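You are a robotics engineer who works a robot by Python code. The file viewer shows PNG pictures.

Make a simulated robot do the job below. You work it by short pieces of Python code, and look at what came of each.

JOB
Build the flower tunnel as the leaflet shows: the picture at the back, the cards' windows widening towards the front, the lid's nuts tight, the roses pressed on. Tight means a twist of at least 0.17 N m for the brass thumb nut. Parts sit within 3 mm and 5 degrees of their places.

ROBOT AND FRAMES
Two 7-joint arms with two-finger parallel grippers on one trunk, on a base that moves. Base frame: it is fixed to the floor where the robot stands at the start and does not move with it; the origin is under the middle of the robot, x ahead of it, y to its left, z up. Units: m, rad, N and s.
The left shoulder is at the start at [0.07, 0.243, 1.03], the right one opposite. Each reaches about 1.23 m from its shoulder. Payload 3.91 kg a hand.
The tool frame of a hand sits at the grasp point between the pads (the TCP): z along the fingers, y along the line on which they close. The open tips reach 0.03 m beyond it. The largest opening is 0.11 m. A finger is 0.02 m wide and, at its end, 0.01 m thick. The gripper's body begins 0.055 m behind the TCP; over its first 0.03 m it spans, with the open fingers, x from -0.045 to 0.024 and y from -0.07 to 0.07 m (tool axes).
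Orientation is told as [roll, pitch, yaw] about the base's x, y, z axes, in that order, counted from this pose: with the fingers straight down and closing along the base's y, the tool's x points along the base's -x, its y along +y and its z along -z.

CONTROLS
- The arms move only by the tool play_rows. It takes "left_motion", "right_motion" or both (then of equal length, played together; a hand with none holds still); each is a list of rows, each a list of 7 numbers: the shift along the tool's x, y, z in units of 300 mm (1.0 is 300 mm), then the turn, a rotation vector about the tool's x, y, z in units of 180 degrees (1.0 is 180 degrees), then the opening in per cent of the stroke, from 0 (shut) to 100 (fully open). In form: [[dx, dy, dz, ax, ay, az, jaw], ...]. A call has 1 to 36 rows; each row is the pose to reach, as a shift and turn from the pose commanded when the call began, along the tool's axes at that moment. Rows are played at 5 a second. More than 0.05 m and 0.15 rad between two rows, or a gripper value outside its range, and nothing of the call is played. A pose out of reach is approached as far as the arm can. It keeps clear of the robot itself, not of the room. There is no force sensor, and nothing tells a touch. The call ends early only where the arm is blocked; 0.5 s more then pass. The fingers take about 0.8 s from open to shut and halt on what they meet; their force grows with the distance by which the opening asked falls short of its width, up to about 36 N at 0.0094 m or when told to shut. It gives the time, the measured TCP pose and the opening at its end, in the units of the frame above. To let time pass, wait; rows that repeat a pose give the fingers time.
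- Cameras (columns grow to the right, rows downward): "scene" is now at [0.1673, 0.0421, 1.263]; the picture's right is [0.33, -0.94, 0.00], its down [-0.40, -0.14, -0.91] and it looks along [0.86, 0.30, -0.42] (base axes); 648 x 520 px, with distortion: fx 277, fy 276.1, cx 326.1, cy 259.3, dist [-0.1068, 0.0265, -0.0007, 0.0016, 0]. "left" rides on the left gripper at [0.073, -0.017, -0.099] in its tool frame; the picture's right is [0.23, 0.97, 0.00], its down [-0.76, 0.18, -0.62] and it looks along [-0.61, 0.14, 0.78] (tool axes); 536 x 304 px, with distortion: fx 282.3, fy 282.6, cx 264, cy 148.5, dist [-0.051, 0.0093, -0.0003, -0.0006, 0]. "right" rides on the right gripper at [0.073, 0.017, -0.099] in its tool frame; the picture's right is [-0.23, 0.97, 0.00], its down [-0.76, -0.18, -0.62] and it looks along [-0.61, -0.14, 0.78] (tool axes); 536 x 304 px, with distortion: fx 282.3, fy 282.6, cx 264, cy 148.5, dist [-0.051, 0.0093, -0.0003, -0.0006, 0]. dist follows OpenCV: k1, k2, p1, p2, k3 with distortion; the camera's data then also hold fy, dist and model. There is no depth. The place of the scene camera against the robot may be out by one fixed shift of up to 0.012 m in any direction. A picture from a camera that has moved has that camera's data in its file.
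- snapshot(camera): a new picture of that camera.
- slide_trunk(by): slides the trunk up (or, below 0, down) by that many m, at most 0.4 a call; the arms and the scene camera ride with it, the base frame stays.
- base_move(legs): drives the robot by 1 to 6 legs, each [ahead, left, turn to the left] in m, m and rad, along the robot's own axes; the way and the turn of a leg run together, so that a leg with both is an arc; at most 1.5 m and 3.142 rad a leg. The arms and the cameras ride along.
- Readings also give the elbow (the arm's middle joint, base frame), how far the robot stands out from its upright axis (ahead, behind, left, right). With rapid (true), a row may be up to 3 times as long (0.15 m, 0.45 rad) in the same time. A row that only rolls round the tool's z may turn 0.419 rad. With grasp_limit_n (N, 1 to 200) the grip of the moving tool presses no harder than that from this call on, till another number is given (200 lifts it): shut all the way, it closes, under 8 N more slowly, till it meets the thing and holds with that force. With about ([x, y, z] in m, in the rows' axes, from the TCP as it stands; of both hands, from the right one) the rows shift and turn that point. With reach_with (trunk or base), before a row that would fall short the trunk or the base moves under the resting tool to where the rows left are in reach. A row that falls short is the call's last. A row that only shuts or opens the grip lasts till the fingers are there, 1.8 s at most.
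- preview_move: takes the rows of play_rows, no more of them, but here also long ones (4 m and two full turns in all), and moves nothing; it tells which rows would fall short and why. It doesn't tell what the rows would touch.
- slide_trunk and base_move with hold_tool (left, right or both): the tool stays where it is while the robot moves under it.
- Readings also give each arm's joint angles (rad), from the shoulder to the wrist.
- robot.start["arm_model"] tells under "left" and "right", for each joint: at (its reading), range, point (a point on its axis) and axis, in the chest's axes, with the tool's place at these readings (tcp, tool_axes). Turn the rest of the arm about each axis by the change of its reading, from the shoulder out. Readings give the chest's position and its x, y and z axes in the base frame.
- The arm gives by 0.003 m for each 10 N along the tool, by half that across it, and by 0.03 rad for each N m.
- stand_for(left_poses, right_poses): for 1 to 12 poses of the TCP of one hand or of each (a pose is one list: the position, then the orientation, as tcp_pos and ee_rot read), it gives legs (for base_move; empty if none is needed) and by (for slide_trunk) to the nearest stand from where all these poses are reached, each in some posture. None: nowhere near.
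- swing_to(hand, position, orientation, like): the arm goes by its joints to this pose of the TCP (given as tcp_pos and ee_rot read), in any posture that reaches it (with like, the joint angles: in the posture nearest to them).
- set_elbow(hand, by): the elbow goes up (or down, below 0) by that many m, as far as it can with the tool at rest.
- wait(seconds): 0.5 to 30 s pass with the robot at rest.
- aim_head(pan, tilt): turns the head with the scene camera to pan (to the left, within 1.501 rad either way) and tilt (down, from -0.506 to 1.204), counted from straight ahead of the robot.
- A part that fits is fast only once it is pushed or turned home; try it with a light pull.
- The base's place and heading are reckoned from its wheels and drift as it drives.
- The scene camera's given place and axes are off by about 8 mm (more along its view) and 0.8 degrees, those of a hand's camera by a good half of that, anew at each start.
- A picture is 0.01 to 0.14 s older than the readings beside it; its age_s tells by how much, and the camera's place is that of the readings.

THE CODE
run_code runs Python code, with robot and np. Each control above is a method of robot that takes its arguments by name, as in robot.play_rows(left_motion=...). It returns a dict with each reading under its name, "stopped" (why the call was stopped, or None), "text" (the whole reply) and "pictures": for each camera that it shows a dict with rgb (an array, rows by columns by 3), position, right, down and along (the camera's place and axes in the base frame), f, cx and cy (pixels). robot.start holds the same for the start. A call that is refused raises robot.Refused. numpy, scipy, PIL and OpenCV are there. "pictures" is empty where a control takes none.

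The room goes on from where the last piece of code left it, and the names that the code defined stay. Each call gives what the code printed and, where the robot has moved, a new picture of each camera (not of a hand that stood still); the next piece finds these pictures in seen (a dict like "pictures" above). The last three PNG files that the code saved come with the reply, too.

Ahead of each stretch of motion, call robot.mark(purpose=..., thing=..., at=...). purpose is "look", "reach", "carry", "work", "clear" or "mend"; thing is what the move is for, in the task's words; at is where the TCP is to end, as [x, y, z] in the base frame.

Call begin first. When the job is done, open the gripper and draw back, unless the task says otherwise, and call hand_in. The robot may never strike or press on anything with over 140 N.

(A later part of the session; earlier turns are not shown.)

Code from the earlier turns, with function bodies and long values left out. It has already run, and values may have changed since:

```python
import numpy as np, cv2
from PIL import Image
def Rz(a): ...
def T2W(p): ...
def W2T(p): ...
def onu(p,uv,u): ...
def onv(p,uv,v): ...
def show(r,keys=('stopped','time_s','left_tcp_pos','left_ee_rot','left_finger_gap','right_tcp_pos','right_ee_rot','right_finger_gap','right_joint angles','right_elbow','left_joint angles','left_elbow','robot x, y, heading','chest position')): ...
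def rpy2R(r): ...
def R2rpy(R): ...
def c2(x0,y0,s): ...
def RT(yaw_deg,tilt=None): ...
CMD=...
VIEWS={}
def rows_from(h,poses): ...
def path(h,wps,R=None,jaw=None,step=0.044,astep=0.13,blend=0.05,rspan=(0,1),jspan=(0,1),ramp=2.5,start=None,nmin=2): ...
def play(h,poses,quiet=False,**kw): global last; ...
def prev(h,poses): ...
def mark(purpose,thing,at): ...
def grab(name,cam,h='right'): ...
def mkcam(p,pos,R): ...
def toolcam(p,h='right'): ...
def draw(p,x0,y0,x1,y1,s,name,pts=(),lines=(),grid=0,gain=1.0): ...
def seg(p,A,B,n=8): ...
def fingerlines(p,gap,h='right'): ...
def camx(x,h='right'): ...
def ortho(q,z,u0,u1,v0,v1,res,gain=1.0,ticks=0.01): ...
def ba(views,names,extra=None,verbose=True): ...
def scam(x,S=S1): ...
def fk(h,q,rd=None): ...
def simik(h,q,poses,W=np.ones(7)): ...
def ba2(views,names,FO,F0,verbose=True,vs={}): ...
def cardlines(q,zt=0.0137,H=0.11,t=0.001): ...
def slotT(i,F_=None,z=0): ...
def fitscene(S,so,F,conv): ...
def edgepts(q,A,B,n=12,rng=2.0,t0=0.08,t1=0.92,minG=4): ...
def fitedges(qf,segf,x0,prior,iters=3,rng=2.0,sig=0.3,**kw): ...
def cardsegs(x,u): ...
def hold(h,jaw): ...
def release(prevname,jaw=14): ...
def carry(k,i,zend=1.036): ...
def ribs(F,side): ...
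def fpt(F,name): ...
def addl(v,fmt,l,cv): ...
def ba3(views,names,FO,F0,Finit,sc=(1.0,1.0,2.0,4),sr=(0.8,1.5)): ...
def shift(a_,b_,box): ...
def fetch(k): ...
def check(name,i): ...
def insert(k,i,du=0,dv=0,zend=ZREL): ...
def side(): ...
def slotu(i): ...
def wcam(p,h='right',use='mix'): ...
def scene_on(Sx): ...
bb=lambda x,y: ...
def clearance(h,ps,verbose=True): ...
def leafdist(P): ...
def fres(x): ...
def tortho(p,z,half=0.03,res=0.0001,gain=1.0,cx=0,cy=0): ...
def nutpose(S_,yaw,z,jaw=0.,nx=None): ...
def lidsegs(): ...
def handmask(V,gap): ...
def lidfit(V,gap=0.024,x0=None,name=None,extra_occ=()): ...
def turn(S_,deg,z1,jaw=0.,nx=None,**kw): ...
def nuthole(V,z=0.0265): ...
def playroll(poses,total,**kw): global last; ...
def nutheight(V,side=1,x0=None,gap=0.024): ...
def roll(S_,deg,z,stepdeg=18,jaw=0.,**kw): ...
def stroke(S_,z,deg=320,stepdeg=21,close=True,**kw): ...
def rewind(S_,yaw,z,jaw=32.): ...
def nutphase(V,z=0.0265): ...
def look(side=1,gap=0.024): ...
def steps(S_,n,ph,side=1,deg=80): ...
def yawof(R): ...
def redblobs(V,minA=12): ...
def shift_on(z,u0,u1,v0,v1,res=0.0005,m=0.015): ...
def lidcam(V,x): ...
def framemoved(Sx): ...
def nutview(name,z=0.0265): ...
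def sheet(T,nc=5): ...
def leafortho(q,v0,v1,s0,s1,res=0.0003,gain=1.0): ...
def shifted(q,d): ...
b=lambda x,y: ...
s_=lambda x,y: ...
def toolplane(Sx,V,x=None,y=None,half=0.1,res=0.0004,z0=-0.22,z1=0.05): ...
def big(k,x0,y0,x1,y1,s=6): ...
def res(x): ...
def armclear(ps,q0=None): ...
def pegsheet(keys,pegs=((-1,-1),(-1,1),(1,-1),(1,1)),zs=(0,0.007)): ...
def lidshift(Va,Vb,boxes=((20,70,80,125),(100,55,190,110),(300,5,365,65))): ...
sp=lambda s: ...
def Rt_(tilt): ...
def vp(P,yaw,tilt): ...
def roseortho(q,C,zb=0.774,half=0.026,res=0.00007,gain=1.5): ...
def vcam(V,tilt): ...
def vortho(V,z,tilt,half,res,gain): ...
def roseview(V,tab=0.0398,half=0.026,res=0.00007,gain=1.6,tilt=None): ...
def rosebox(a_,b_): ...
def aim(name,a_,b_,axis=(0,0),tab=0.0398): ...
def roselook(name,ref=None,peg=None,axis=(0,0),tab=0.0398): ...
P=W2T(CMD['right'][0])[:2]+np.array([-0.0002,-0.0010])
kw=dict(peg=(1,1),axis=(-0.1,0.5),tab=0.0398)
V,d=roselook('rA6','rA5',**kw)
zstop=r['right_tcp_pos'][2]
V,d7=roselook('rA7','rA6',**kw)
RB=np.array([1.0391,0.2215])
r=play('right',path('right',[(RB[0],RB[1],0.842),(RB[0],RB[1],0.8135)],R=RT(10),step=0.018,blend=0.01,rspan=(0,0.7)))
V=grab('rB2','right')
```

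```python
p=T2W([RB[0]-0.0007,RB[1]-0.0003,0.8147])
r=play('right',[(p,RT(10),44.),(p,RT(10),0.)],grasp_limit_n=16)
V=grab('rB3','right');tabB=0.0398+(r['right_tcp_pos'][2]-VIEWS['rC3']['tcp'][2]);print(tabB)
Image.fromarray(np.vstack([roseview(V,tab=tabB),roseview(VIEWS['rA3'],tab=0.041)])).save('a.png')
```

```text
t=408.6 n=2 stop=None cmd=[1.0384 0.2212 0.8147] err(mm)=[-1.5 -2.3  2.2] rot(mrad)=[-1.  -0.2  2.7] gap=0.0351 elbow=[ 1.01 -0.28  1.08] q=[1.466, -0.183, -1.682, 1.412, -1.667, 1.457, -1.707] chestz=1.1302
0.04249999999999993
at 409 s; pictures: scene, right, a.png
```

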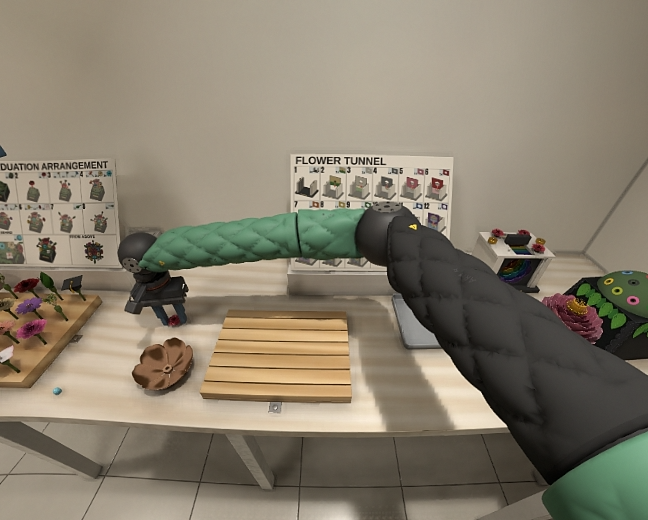

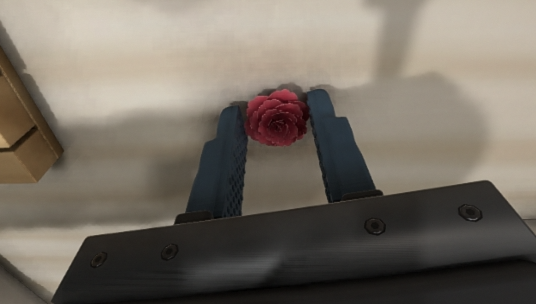

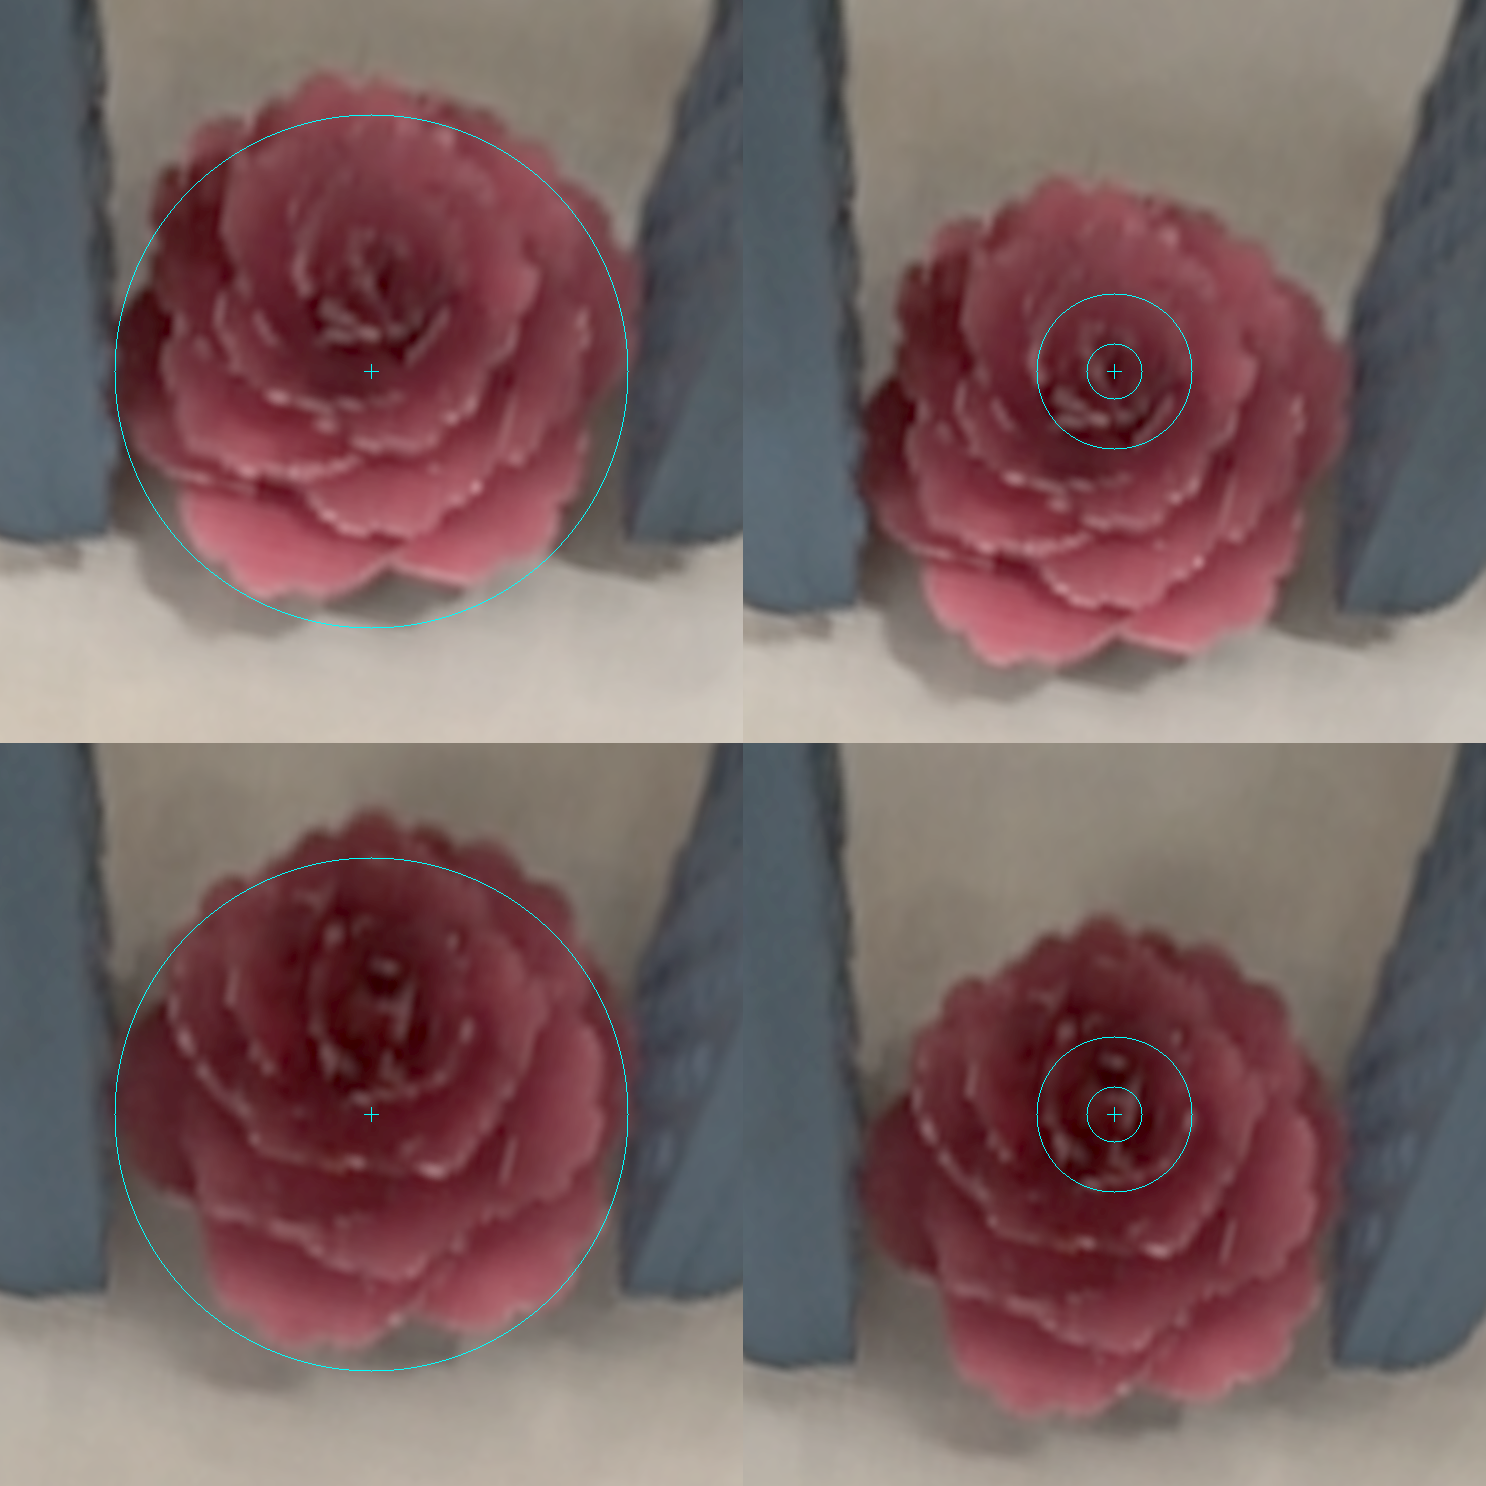

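```python
PFL=np.array([1.1915,-0.6668])
ps=path('right',[(RB[0],RB[1],0.92),(1.06,-0.08,0.97),(1.11,-0.56,1.015),(PFL[0],PFL[1],1.012),(PFL[0],PFL[1],0.987)],R=RT(0),blend=[0.05,0.12,0.07,0.022],rspan=(0.1,0.8))
print(len(ps));m=clearance('right',ps);assert m[:,:2].min()>0.04
mark('carry','fourth rose',(PFL[0],PFL[1],0.946))
r=play('right',ps)
V=grab('rB4','right')
Image.fromarray(np.vstack([roseview(V,tab=0.041),roseview(VIEWS['rB3'],tab=0.041)])).save('b.png')
OCC=[rosebox(-1,-1),rosebox(1,-1),rosebox(1,1)]
d=aim('rB4',-1,1,(0.6,0.5),0.041)
Image.fromarray(pegsheet([('rB4',0.036)],pegs=((-1,1),))).save('c.png')
```

```text
26
min clear: forearm-leaflet, hand-leaflet, elbow-wall, hand-backwall, lowest forearm [0.155 0.084 0.126 0.126 0.973] q end [ 1.61  1.15 -1.53  1.7  -1.55  1.64 -2.59] q2min -0.19 q7 -2.59 -1.67
t=414.9 n=26 stop=None cmd=[ 1.1915 -0.6668  0.987 ] err(mm)=[-0.6 -1.4  0.1] rot(mrad)=[ 1.   3.  -1.8] gap=0.0351 elbow=[ 0.74 -0.9   1.14] q=[1.611, 1.164, -1.513, 1.717, -1.543, 1.658, -2.578] chestz=1.1242
lid [ 0.7 -2.5  0.2  0.2 -7.6 -5.7] n 75 foot-peg mm [-0.7  0.3 41.9]
at 415 s; pictures: scene, right, b.png, a.png, c.png
```

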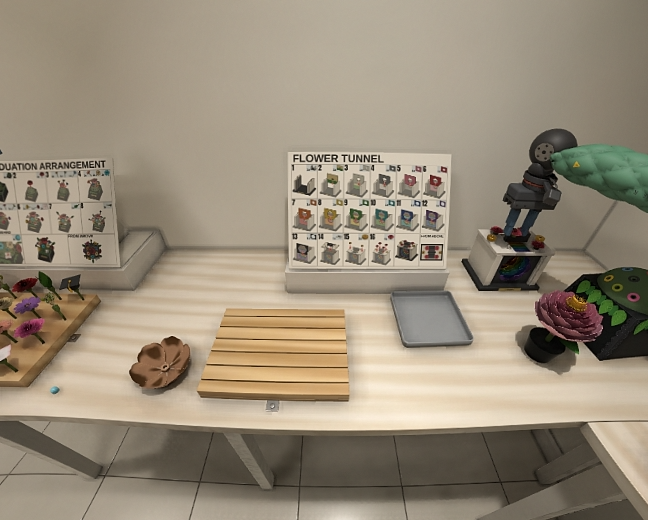

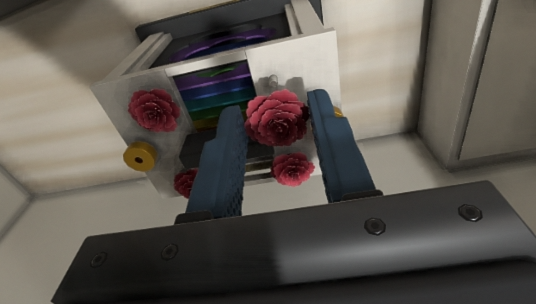

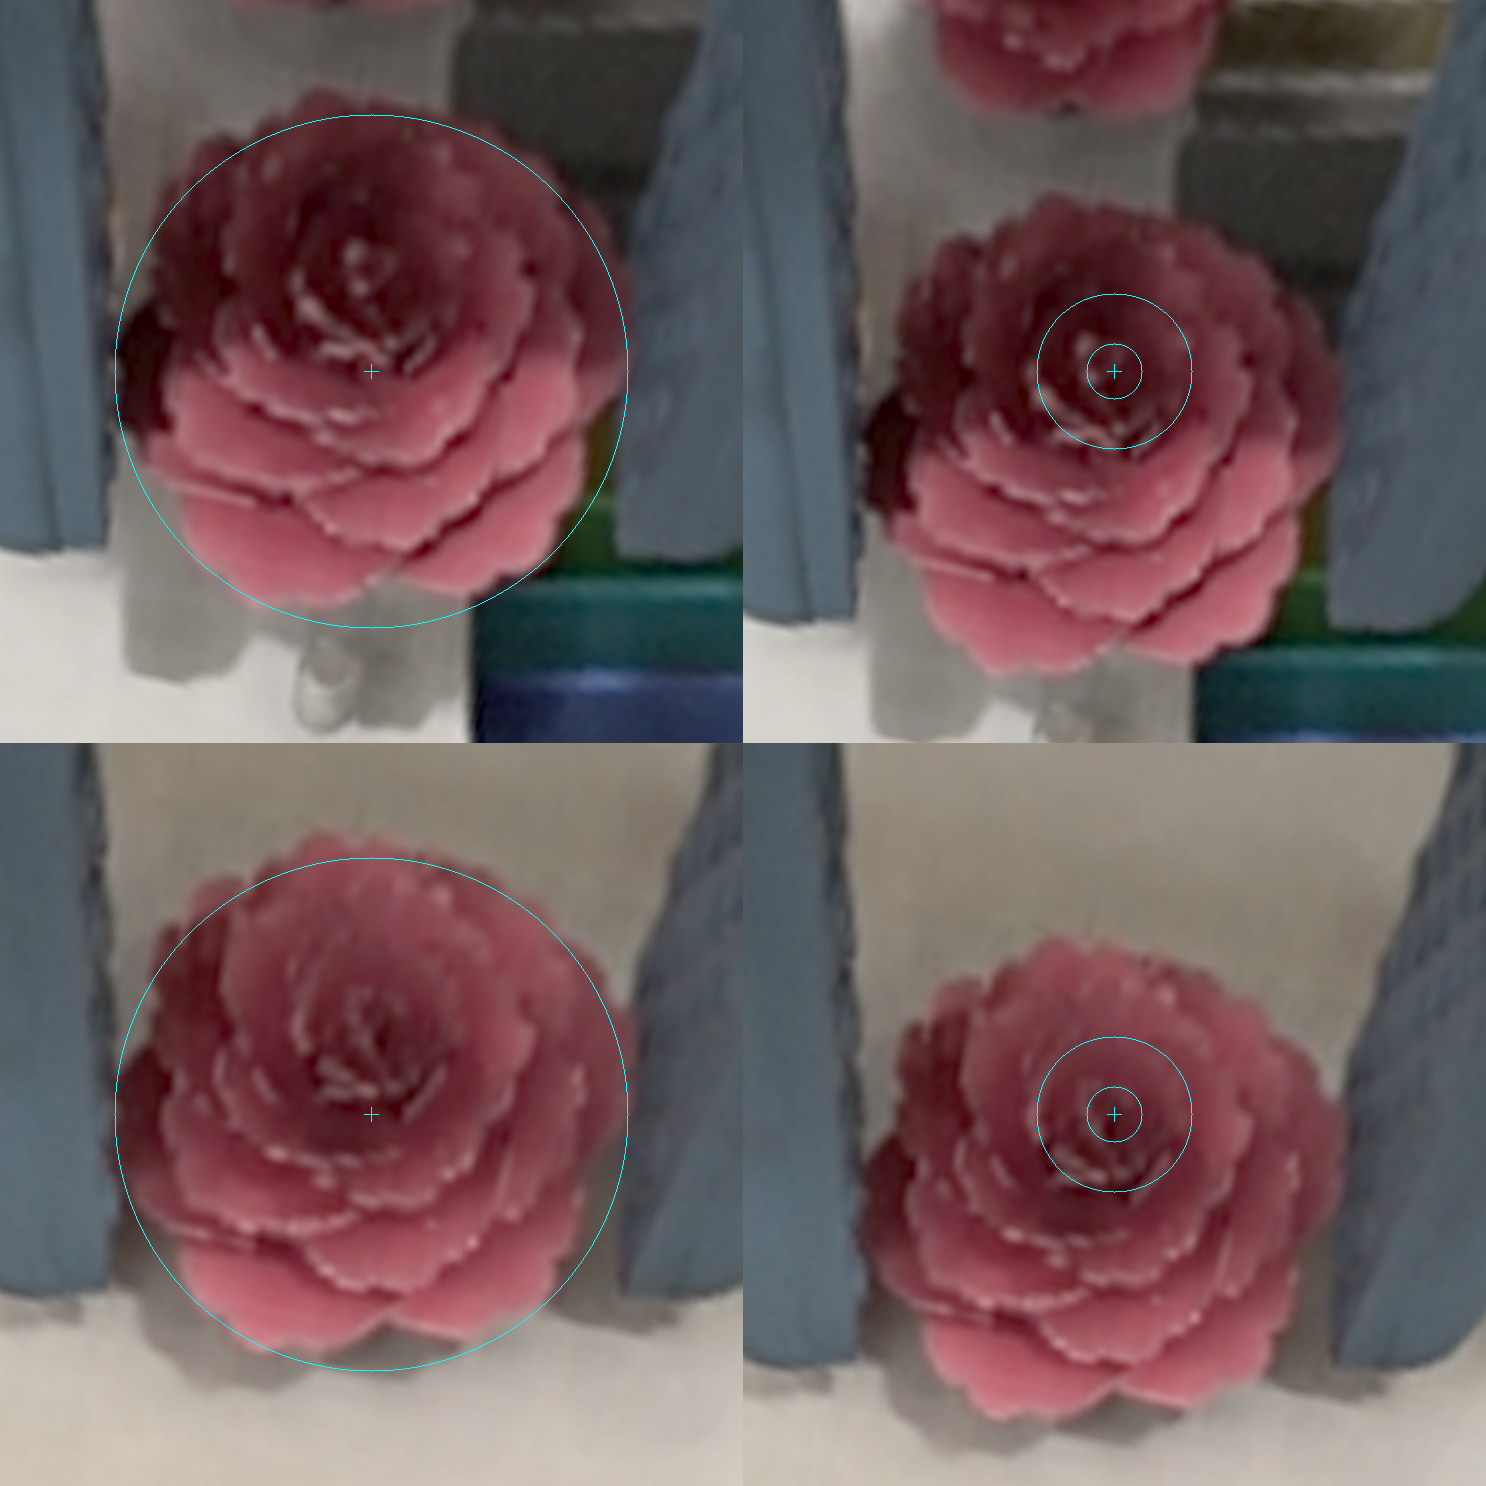

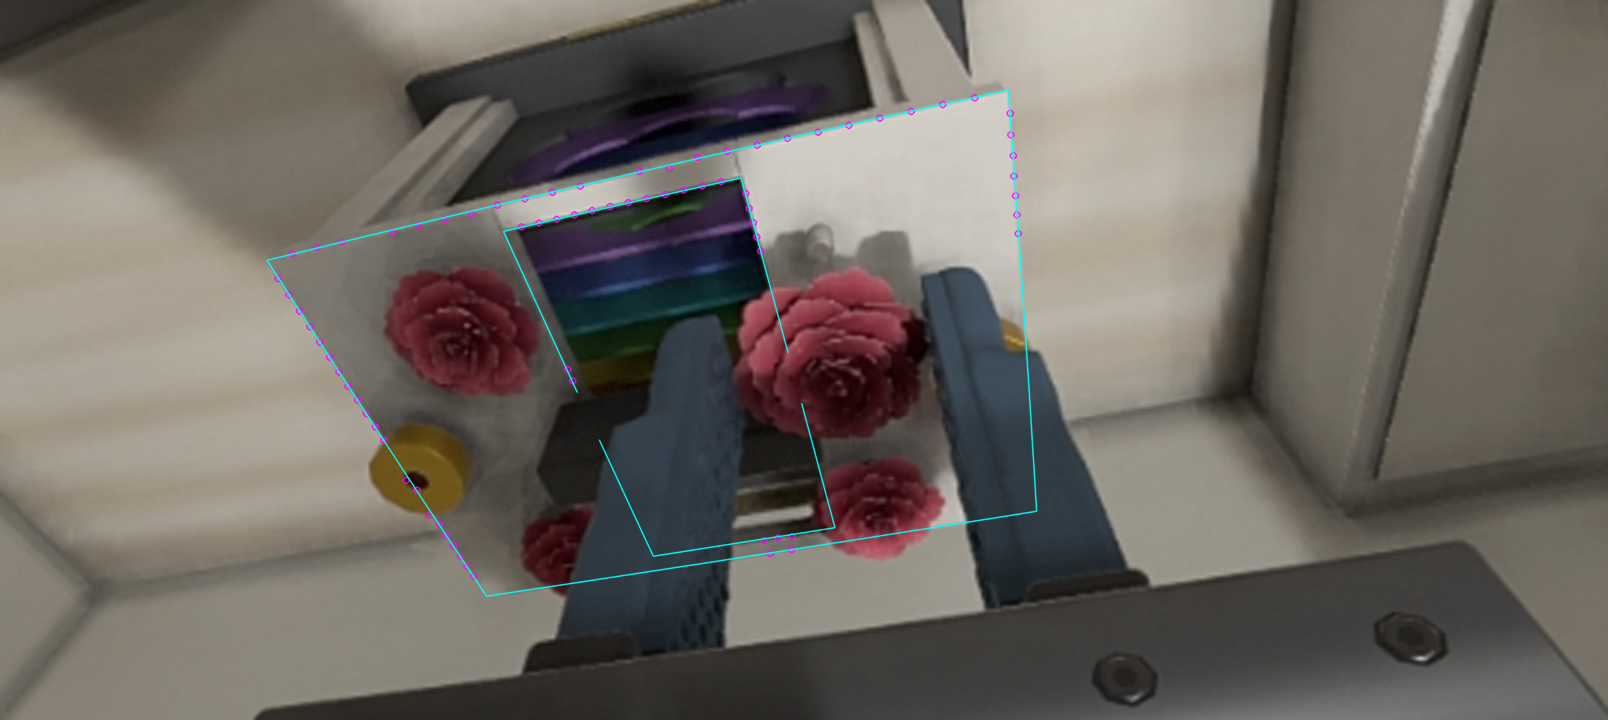

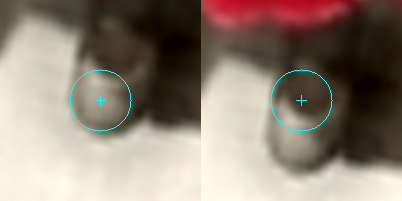

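```python
P=W2T(CMD['right'][0])[:2]+np.array([0.0008,-0.0007])
r=play('right',path('right',[(P[0],P[1],0.97),(P[0],P[1],0.9487)],step=0.009,blend=0.005))
kw=dict(peg=(-1,1),axis=(0.6,0.5),tab=0.041)
V,d=roselook('rB5','rB4',**kw)
```

```text
t=416.6 n=7 stop=None cmd=[ 1.1923 -0.6675  0.9487] err(mm)=[-1.5 -1.   0.3] rot(mrad)=[-1.   5.  -1.8] gap=0.0351 elbow=[ 0.74 -0.9   1.13] q=[1.564, 1.164, -1.524, 1.719, -1.569, 1.609, -2.58] chestz=1.1242
lid [ 0.2 -2.4  0.5 -1.7 -1.3 -7.2] n 59 foot-peg mm [-0.  -0.3  3.4]
  err [-0.6  0.2 -1. ] frame (array([-1.25,  0.25]), 0.97)
  rose shift in grip x,y mm 0.21 0.14 0.859
at 417 s; pictures: scene, right, a.png
```

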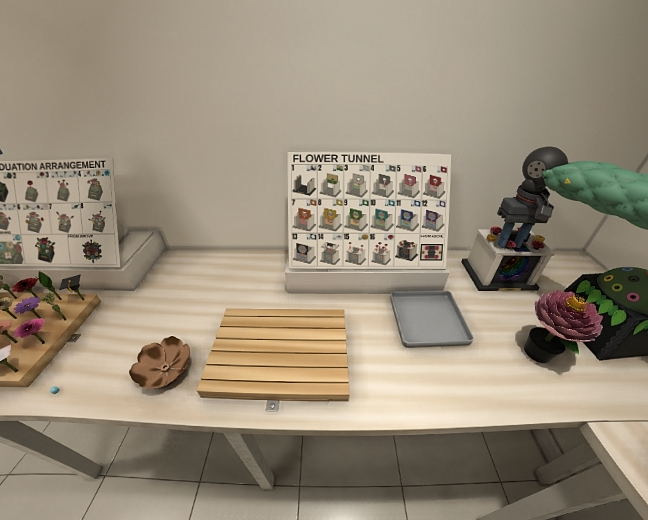

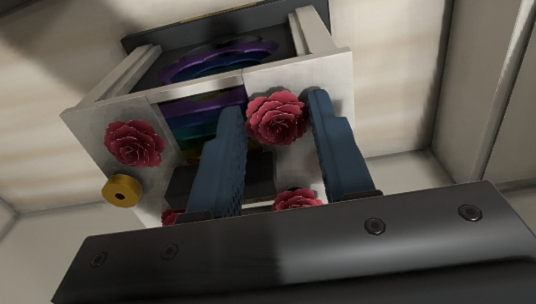

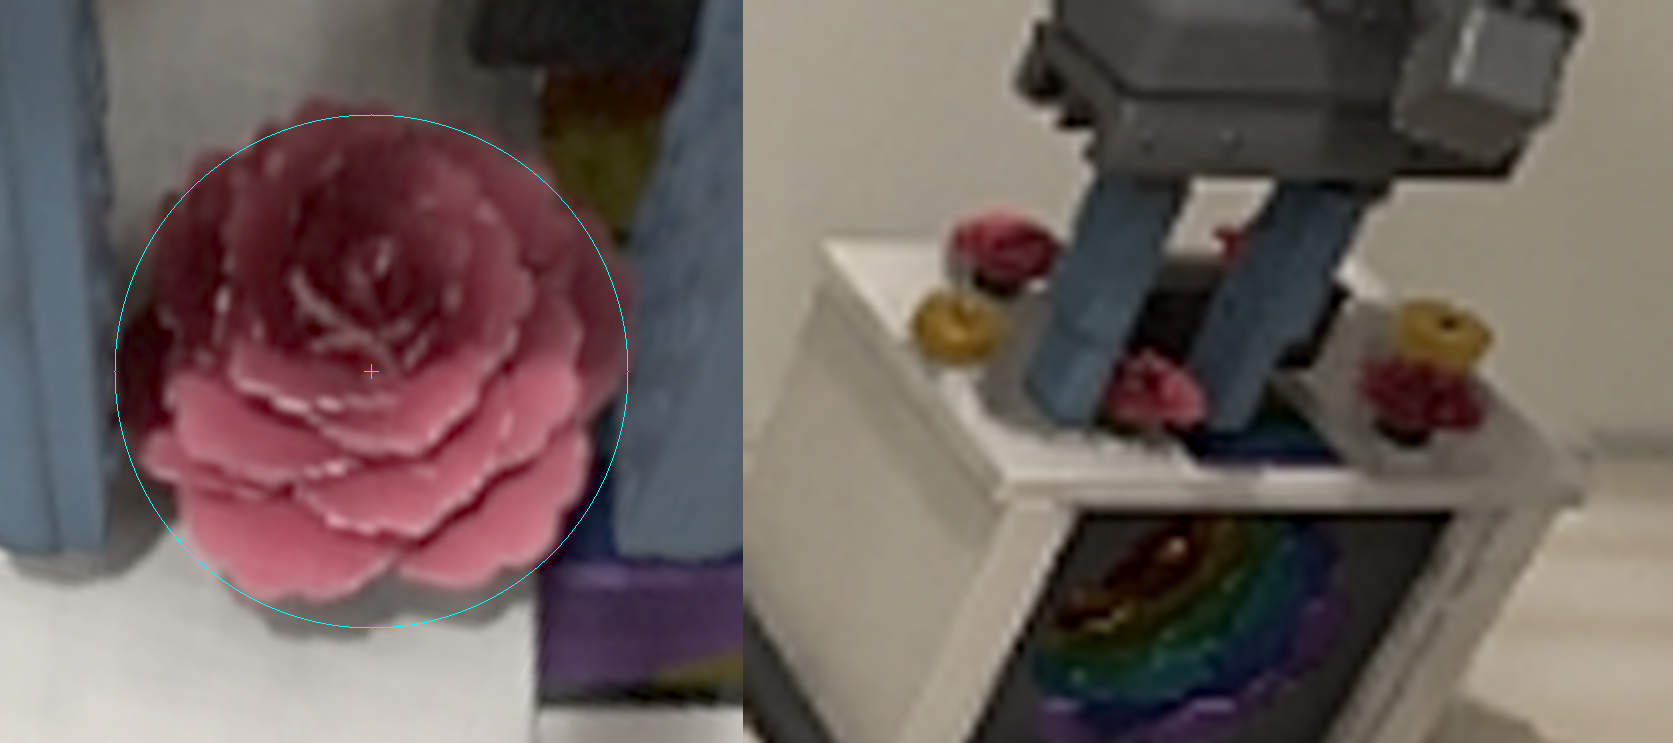

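```python
P=P+np.array([-0.0010,0.0001])
r=play('right',[(T2W([P[0],P[1],0.9478]),RT(0),0.),(T2W([P[0],P[1],0.9455]),RT(0),0.)])
V,d=roselook('rB6','rB4',**kw)
Image.fromarray(np.hstack([roseview(VIEWS[k],tab=0.041)[:,:743] for k in ('rB4','rB6')])).save('b.png')
```

```text
t=417.3 n=2 stop=None cmd=[ 1.1913 -0.6674  0.9455] err(mm)=[ 0.2 -2.8  3.5] rot(mrad)=[-2.   1.  -1.8] gap=0.0353 elbow=[ 0.74 -0.9   1.12] q=[1.562, 1.168, -1.522, 1.723, -1.573, 1.606, -2.578] chestz=1.1251
lid [ 1.2 -2.7 -0.4 -1.7 -1.2 -5.6] n 58 foot-peg mm [-0.9 -0.8  2.6]
  err [ 1.1 -1.6  2.2] frame (array([-1.  ,  0.25]), 0.969)
  rose shift in grip x,y mm 0.28 0.07 0.859
at 417 s; pictures: scene, a.png, b.png
```

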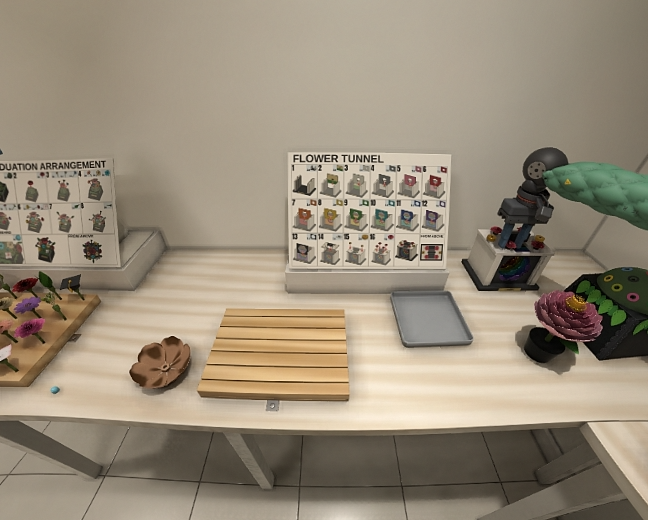

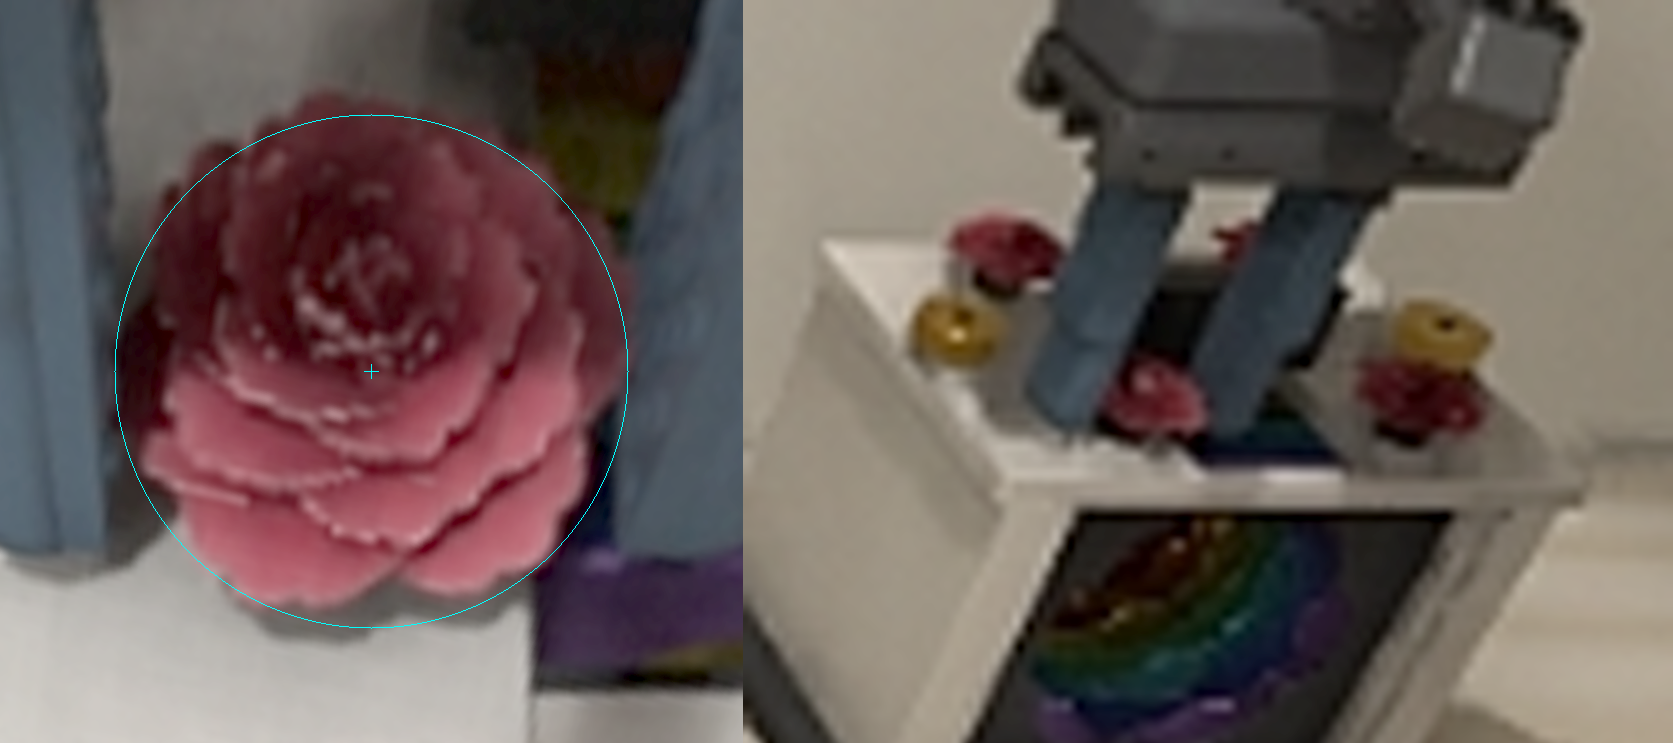

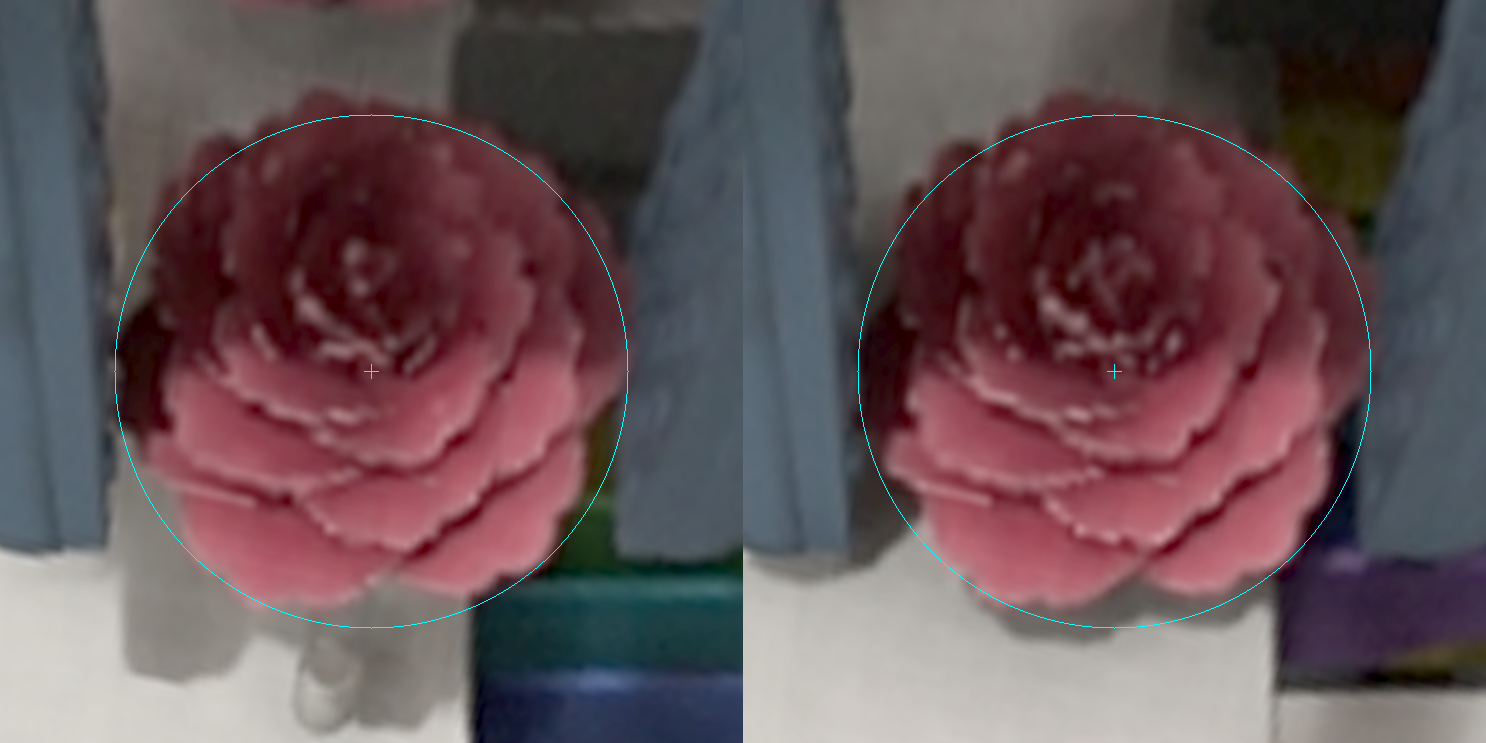

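```python
mark('work','fourth rose',(P[0],P[1],0.939))
P=P+np.array([-0.0002,0.0002])
r=play('right',path('right',[(P[0],P[1],0.9428)],step=0.002,ramp=1))
V,d=roselook('rB7','rB6',**kw);print('reading',r['right_tcp_pos'][2])
r=play('right',path('right',[(P[0],P[1],0.9390)],step=0.002,ramp=1),grasp_limit_n=30)
V,d=roselook('rB8','rB7',**kw);zstop=r['right_tcp_pos'][2];print('reading',zstop)
Image.fromarray(np.hstack([roseview(VIEWS[k],tab=0.041)[:,:743] for k in ('rB4','rB8')])).save('b.png')
```

```text
t=417.9 n=2 stop=None cmd=[ 1.1911 -0.6672  0.9428] err(mm)=[ 0.3 -3.   6.2] rot(mrad)=[-2.  -1.  -1.8] gap=0.0353 elbow=[ 0.74 -0.9   1.12] q=[1.56, 1.168, -1.522, 1.723, -1.574, 1.604, -2.578] chestz=1.1249
lid [ 1.2 -2.6  0.7 -0.9 -1.2 -5.2] n 56 foot-peg mm [-1.  -0.8  2.5]
  err [ 1.2 -1.8  4.9] frame (array([-1.  ,  0.25]), 0.969)
  rose shift in grip x,y mm 0.0 0.0 0.992
reading 0.949
t=418.5 n=2 stop=None cmd=[ 1.1911 -0.6672  0.939 ] err(mm)=[ 0.1 -2.8 10. ] rot(mrad)=[-4.  -4.  -3.8] gap=0.0347 elbow=[ 0.74 -0.9   1.12] q=[1.559, 1.168, -1.522, 1.723, -1.58, 1.602, -2.576] chestz=1.1236
lid [ 1.3 -2.5  0.6 -0.7 -0.7 -6. ] n 59 foot-peg mm [-1.1 -0.9  2.7]
  err [ 1.  -1.6  8.7] frame (array([-0.75,  0.75]), 0.967)
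  rose shift in grip x,y mm 0.0 0.0 0.994
reading 0.949
at 419 s; pictures: scene, a.png, b.png
```

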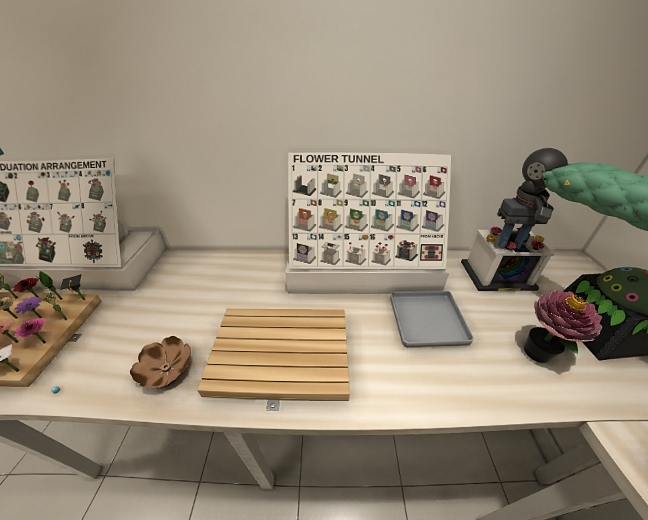

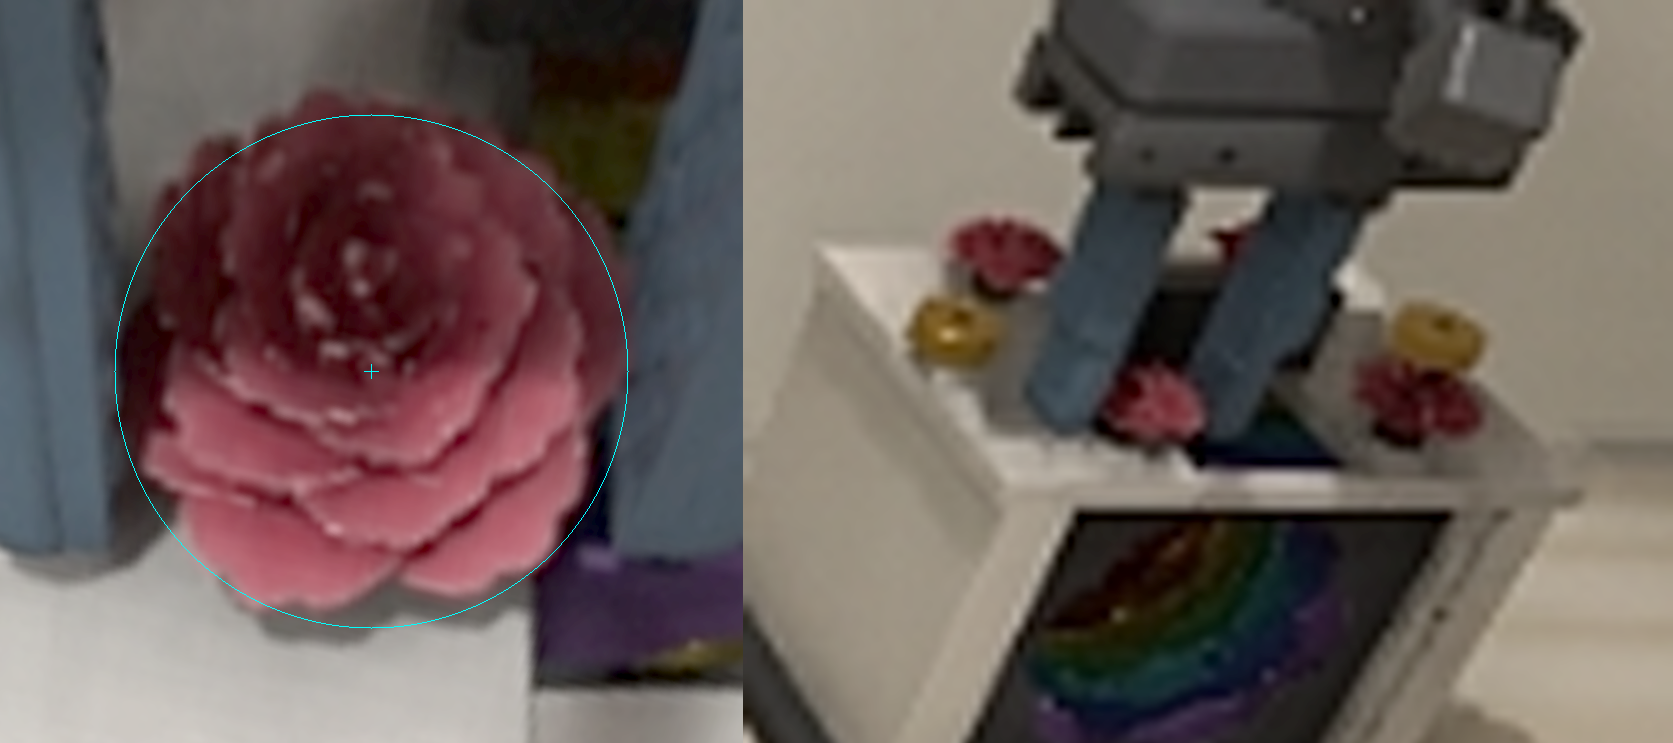

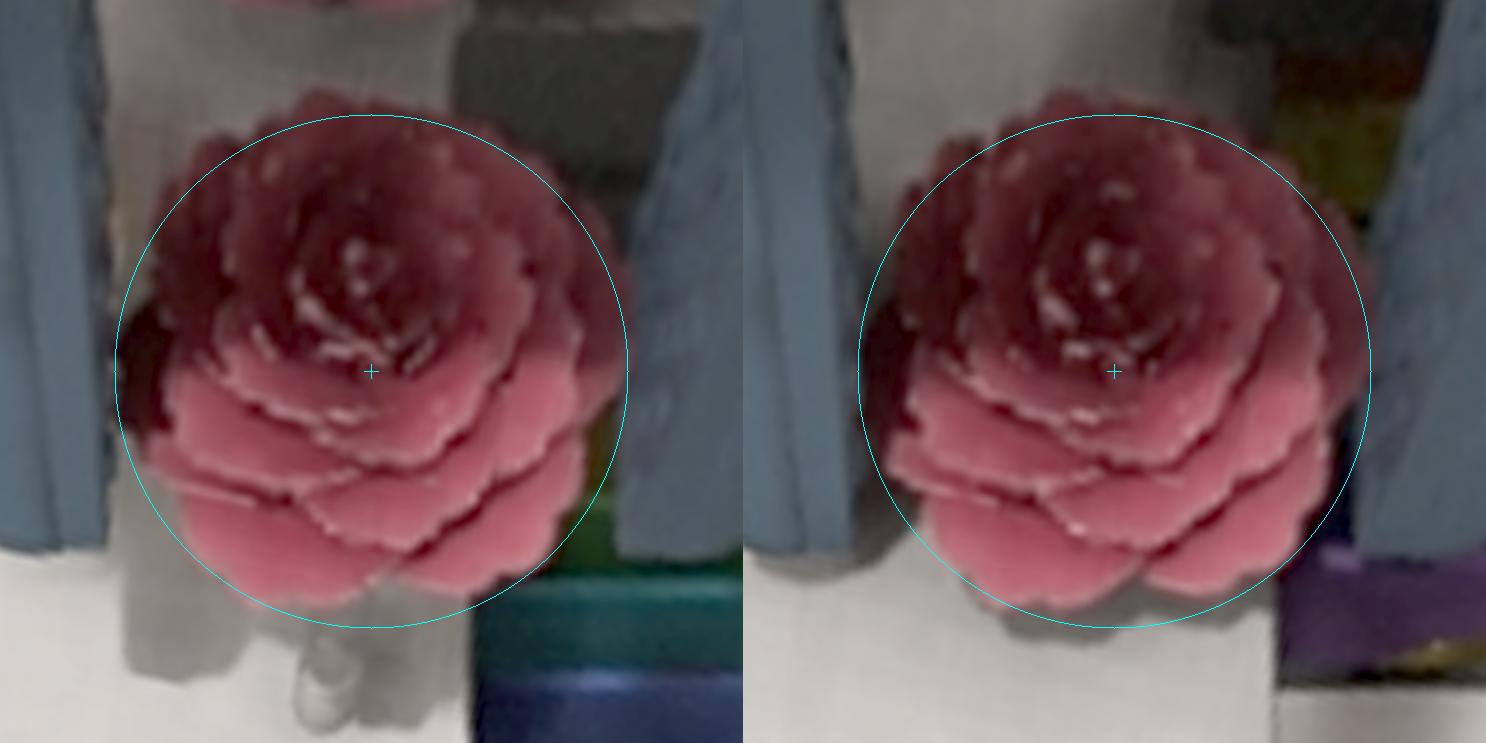

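```python
r=play('right',path('right',[(P[0],P[1],0.9490)],step=0.004,ramp=1))
V,d9=roselook('rB9','rB8',**kw)
print('rise under pull',round(d9[2]-d[2],2),round((r['right_tcp_pos'][2]-zstop)*1e3,2))
```

```text
t=419.6 n=4 stop=None cmd=[ 1.1911 -0.6672  0.949 ] err(mm)=[ 0.3 -2.9  0. ] rot(mrad)=[-5.   1.  -4.8] gap=0.0347 elbow=[ 0.74 -0.9   1.12] q=[1.56, 1.168, -1.518, 1.724, -1.576, 1.609, -2.574] chestz=1.124
lid [ 1.2 -2.6  1.3 -1.5 -0.7 -6.9] n 59 foot-peg mm [-1.1 -0.9  2.6]
  err [ 1.2 -1.7 -1.3] frame (array([-0.75,  0.5 ]), 0.966)
  rose shift in grip x,y mm 0.0 0.0 0.995
rise under pull -0.04 0.0
at 420 s; pictures: scene, a.png
```

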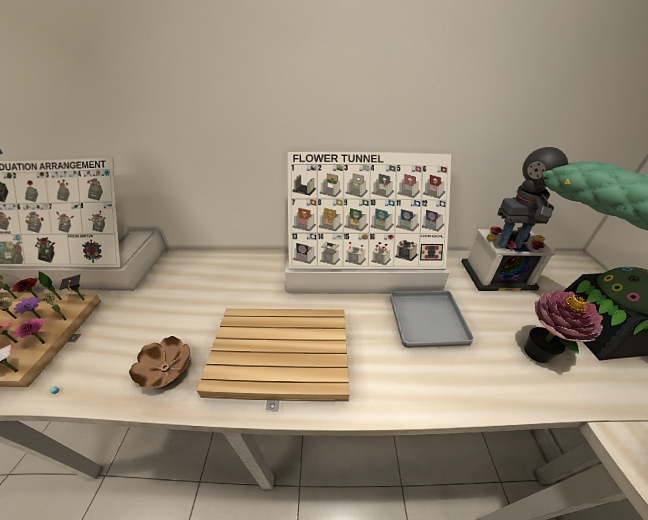

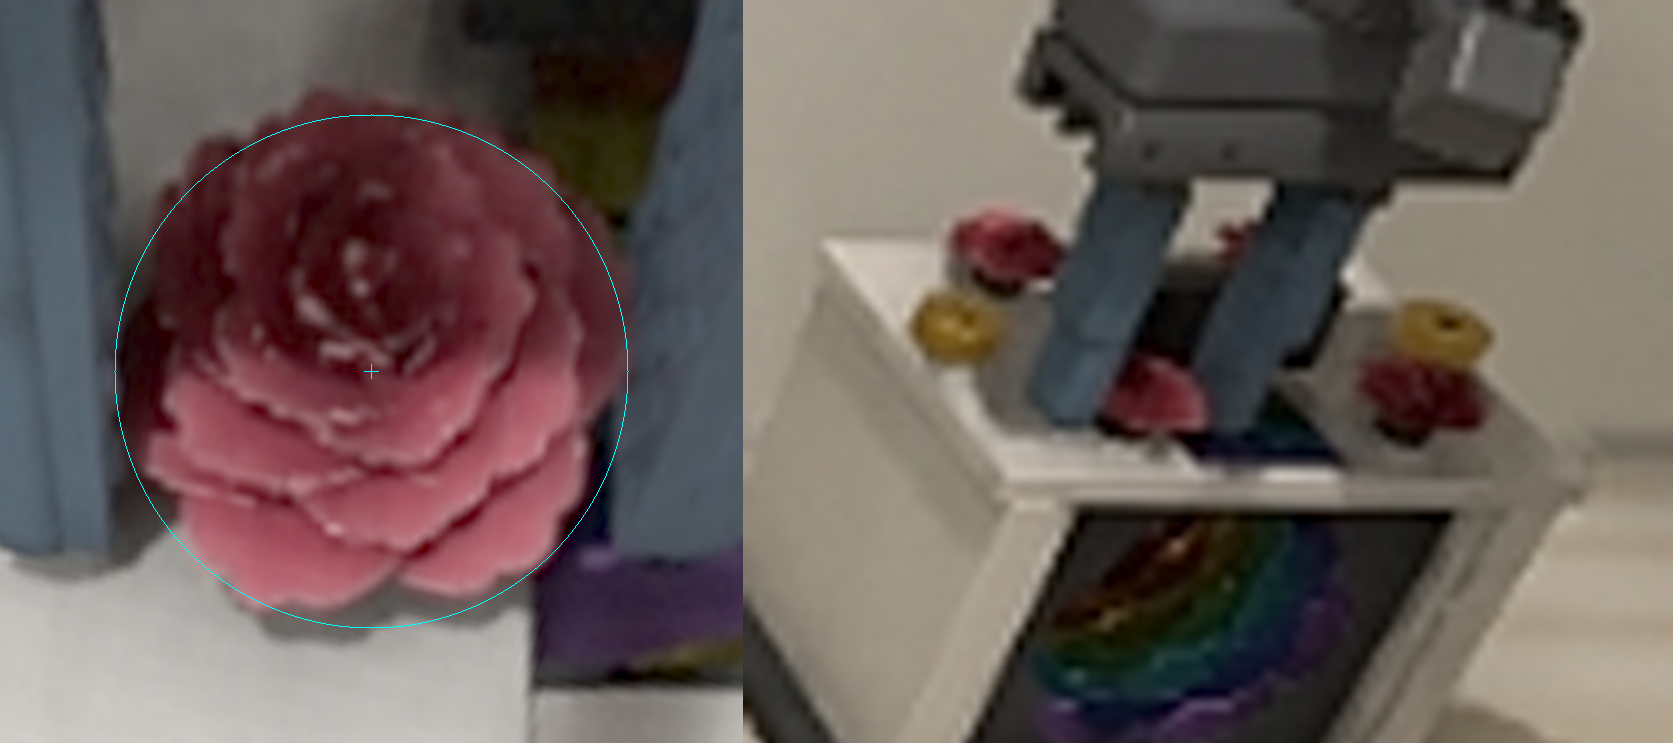

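```python
mark('clear','fourth rose',(1.10,-0.69,1.07))
r=play('right',hold('right',44),quiet=True)
V,d10=roselook('rB10',None,**kw);print('hand sprang up',round(d10[2]-d9[2],2))
Image.fromarray(np.hstack([roseview(VIEWS[k],tab=0.041)[:,:743] for k in ('rB9','rB10')])).save('b.png')
ps=path('right',[(P[0],P[1],1.02),(1.10,-0.69,1.07)],jaw=100,blend=0.03,jspan=(0.35,1),step=0.035)
m=clearance('right',ps)
r=play('right',ps)
V=grab('final','right');Sf=robot.snapshot(camera='scene')['pictures']['scene']
draw(V,150,0,400,220,6,'a.png',gain=1.2)
draw(Sf,450,210,570,305,12,'c.png',gain=1.2)
```

```text
lid [ 0.4 -2.5  1.4 -0.8 -3.2 -7.6] n 56 foot-peg mm [-0.9  0.3  3.4]
  err [0.3 0.8 0.3] frame (array([-1.  ,  0.25]), 0.969)
hand sprang up 0.79
min clear: forearm-leaflet, hand-leaflet, elbow-wall, hand-backwall, lowest forearm [0.164 0.09  0.092 0.127 1.037] q end [ 1.69  1.29 -1.45  1.87 -1.47  1.79 -2.54] q2min 1.15 q7 -2.58 -2.54
t=422.5 n=8 stop=None cmd=[ 1.1  -0.69  1.07] err(mm)=[-0.5 -1.2  0.4] rot(mrad)=[ 2.  -3.   0.2] gap=0.1099 elbow=[ 0.67 -0.93  1.15] q=[1.688, 1.309, -1.435, 1.885, -1.468, 1.789, -2.546] chestz=1.1229
at 422 s; pictures: scene, right, b.png, a.png, c.png
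```

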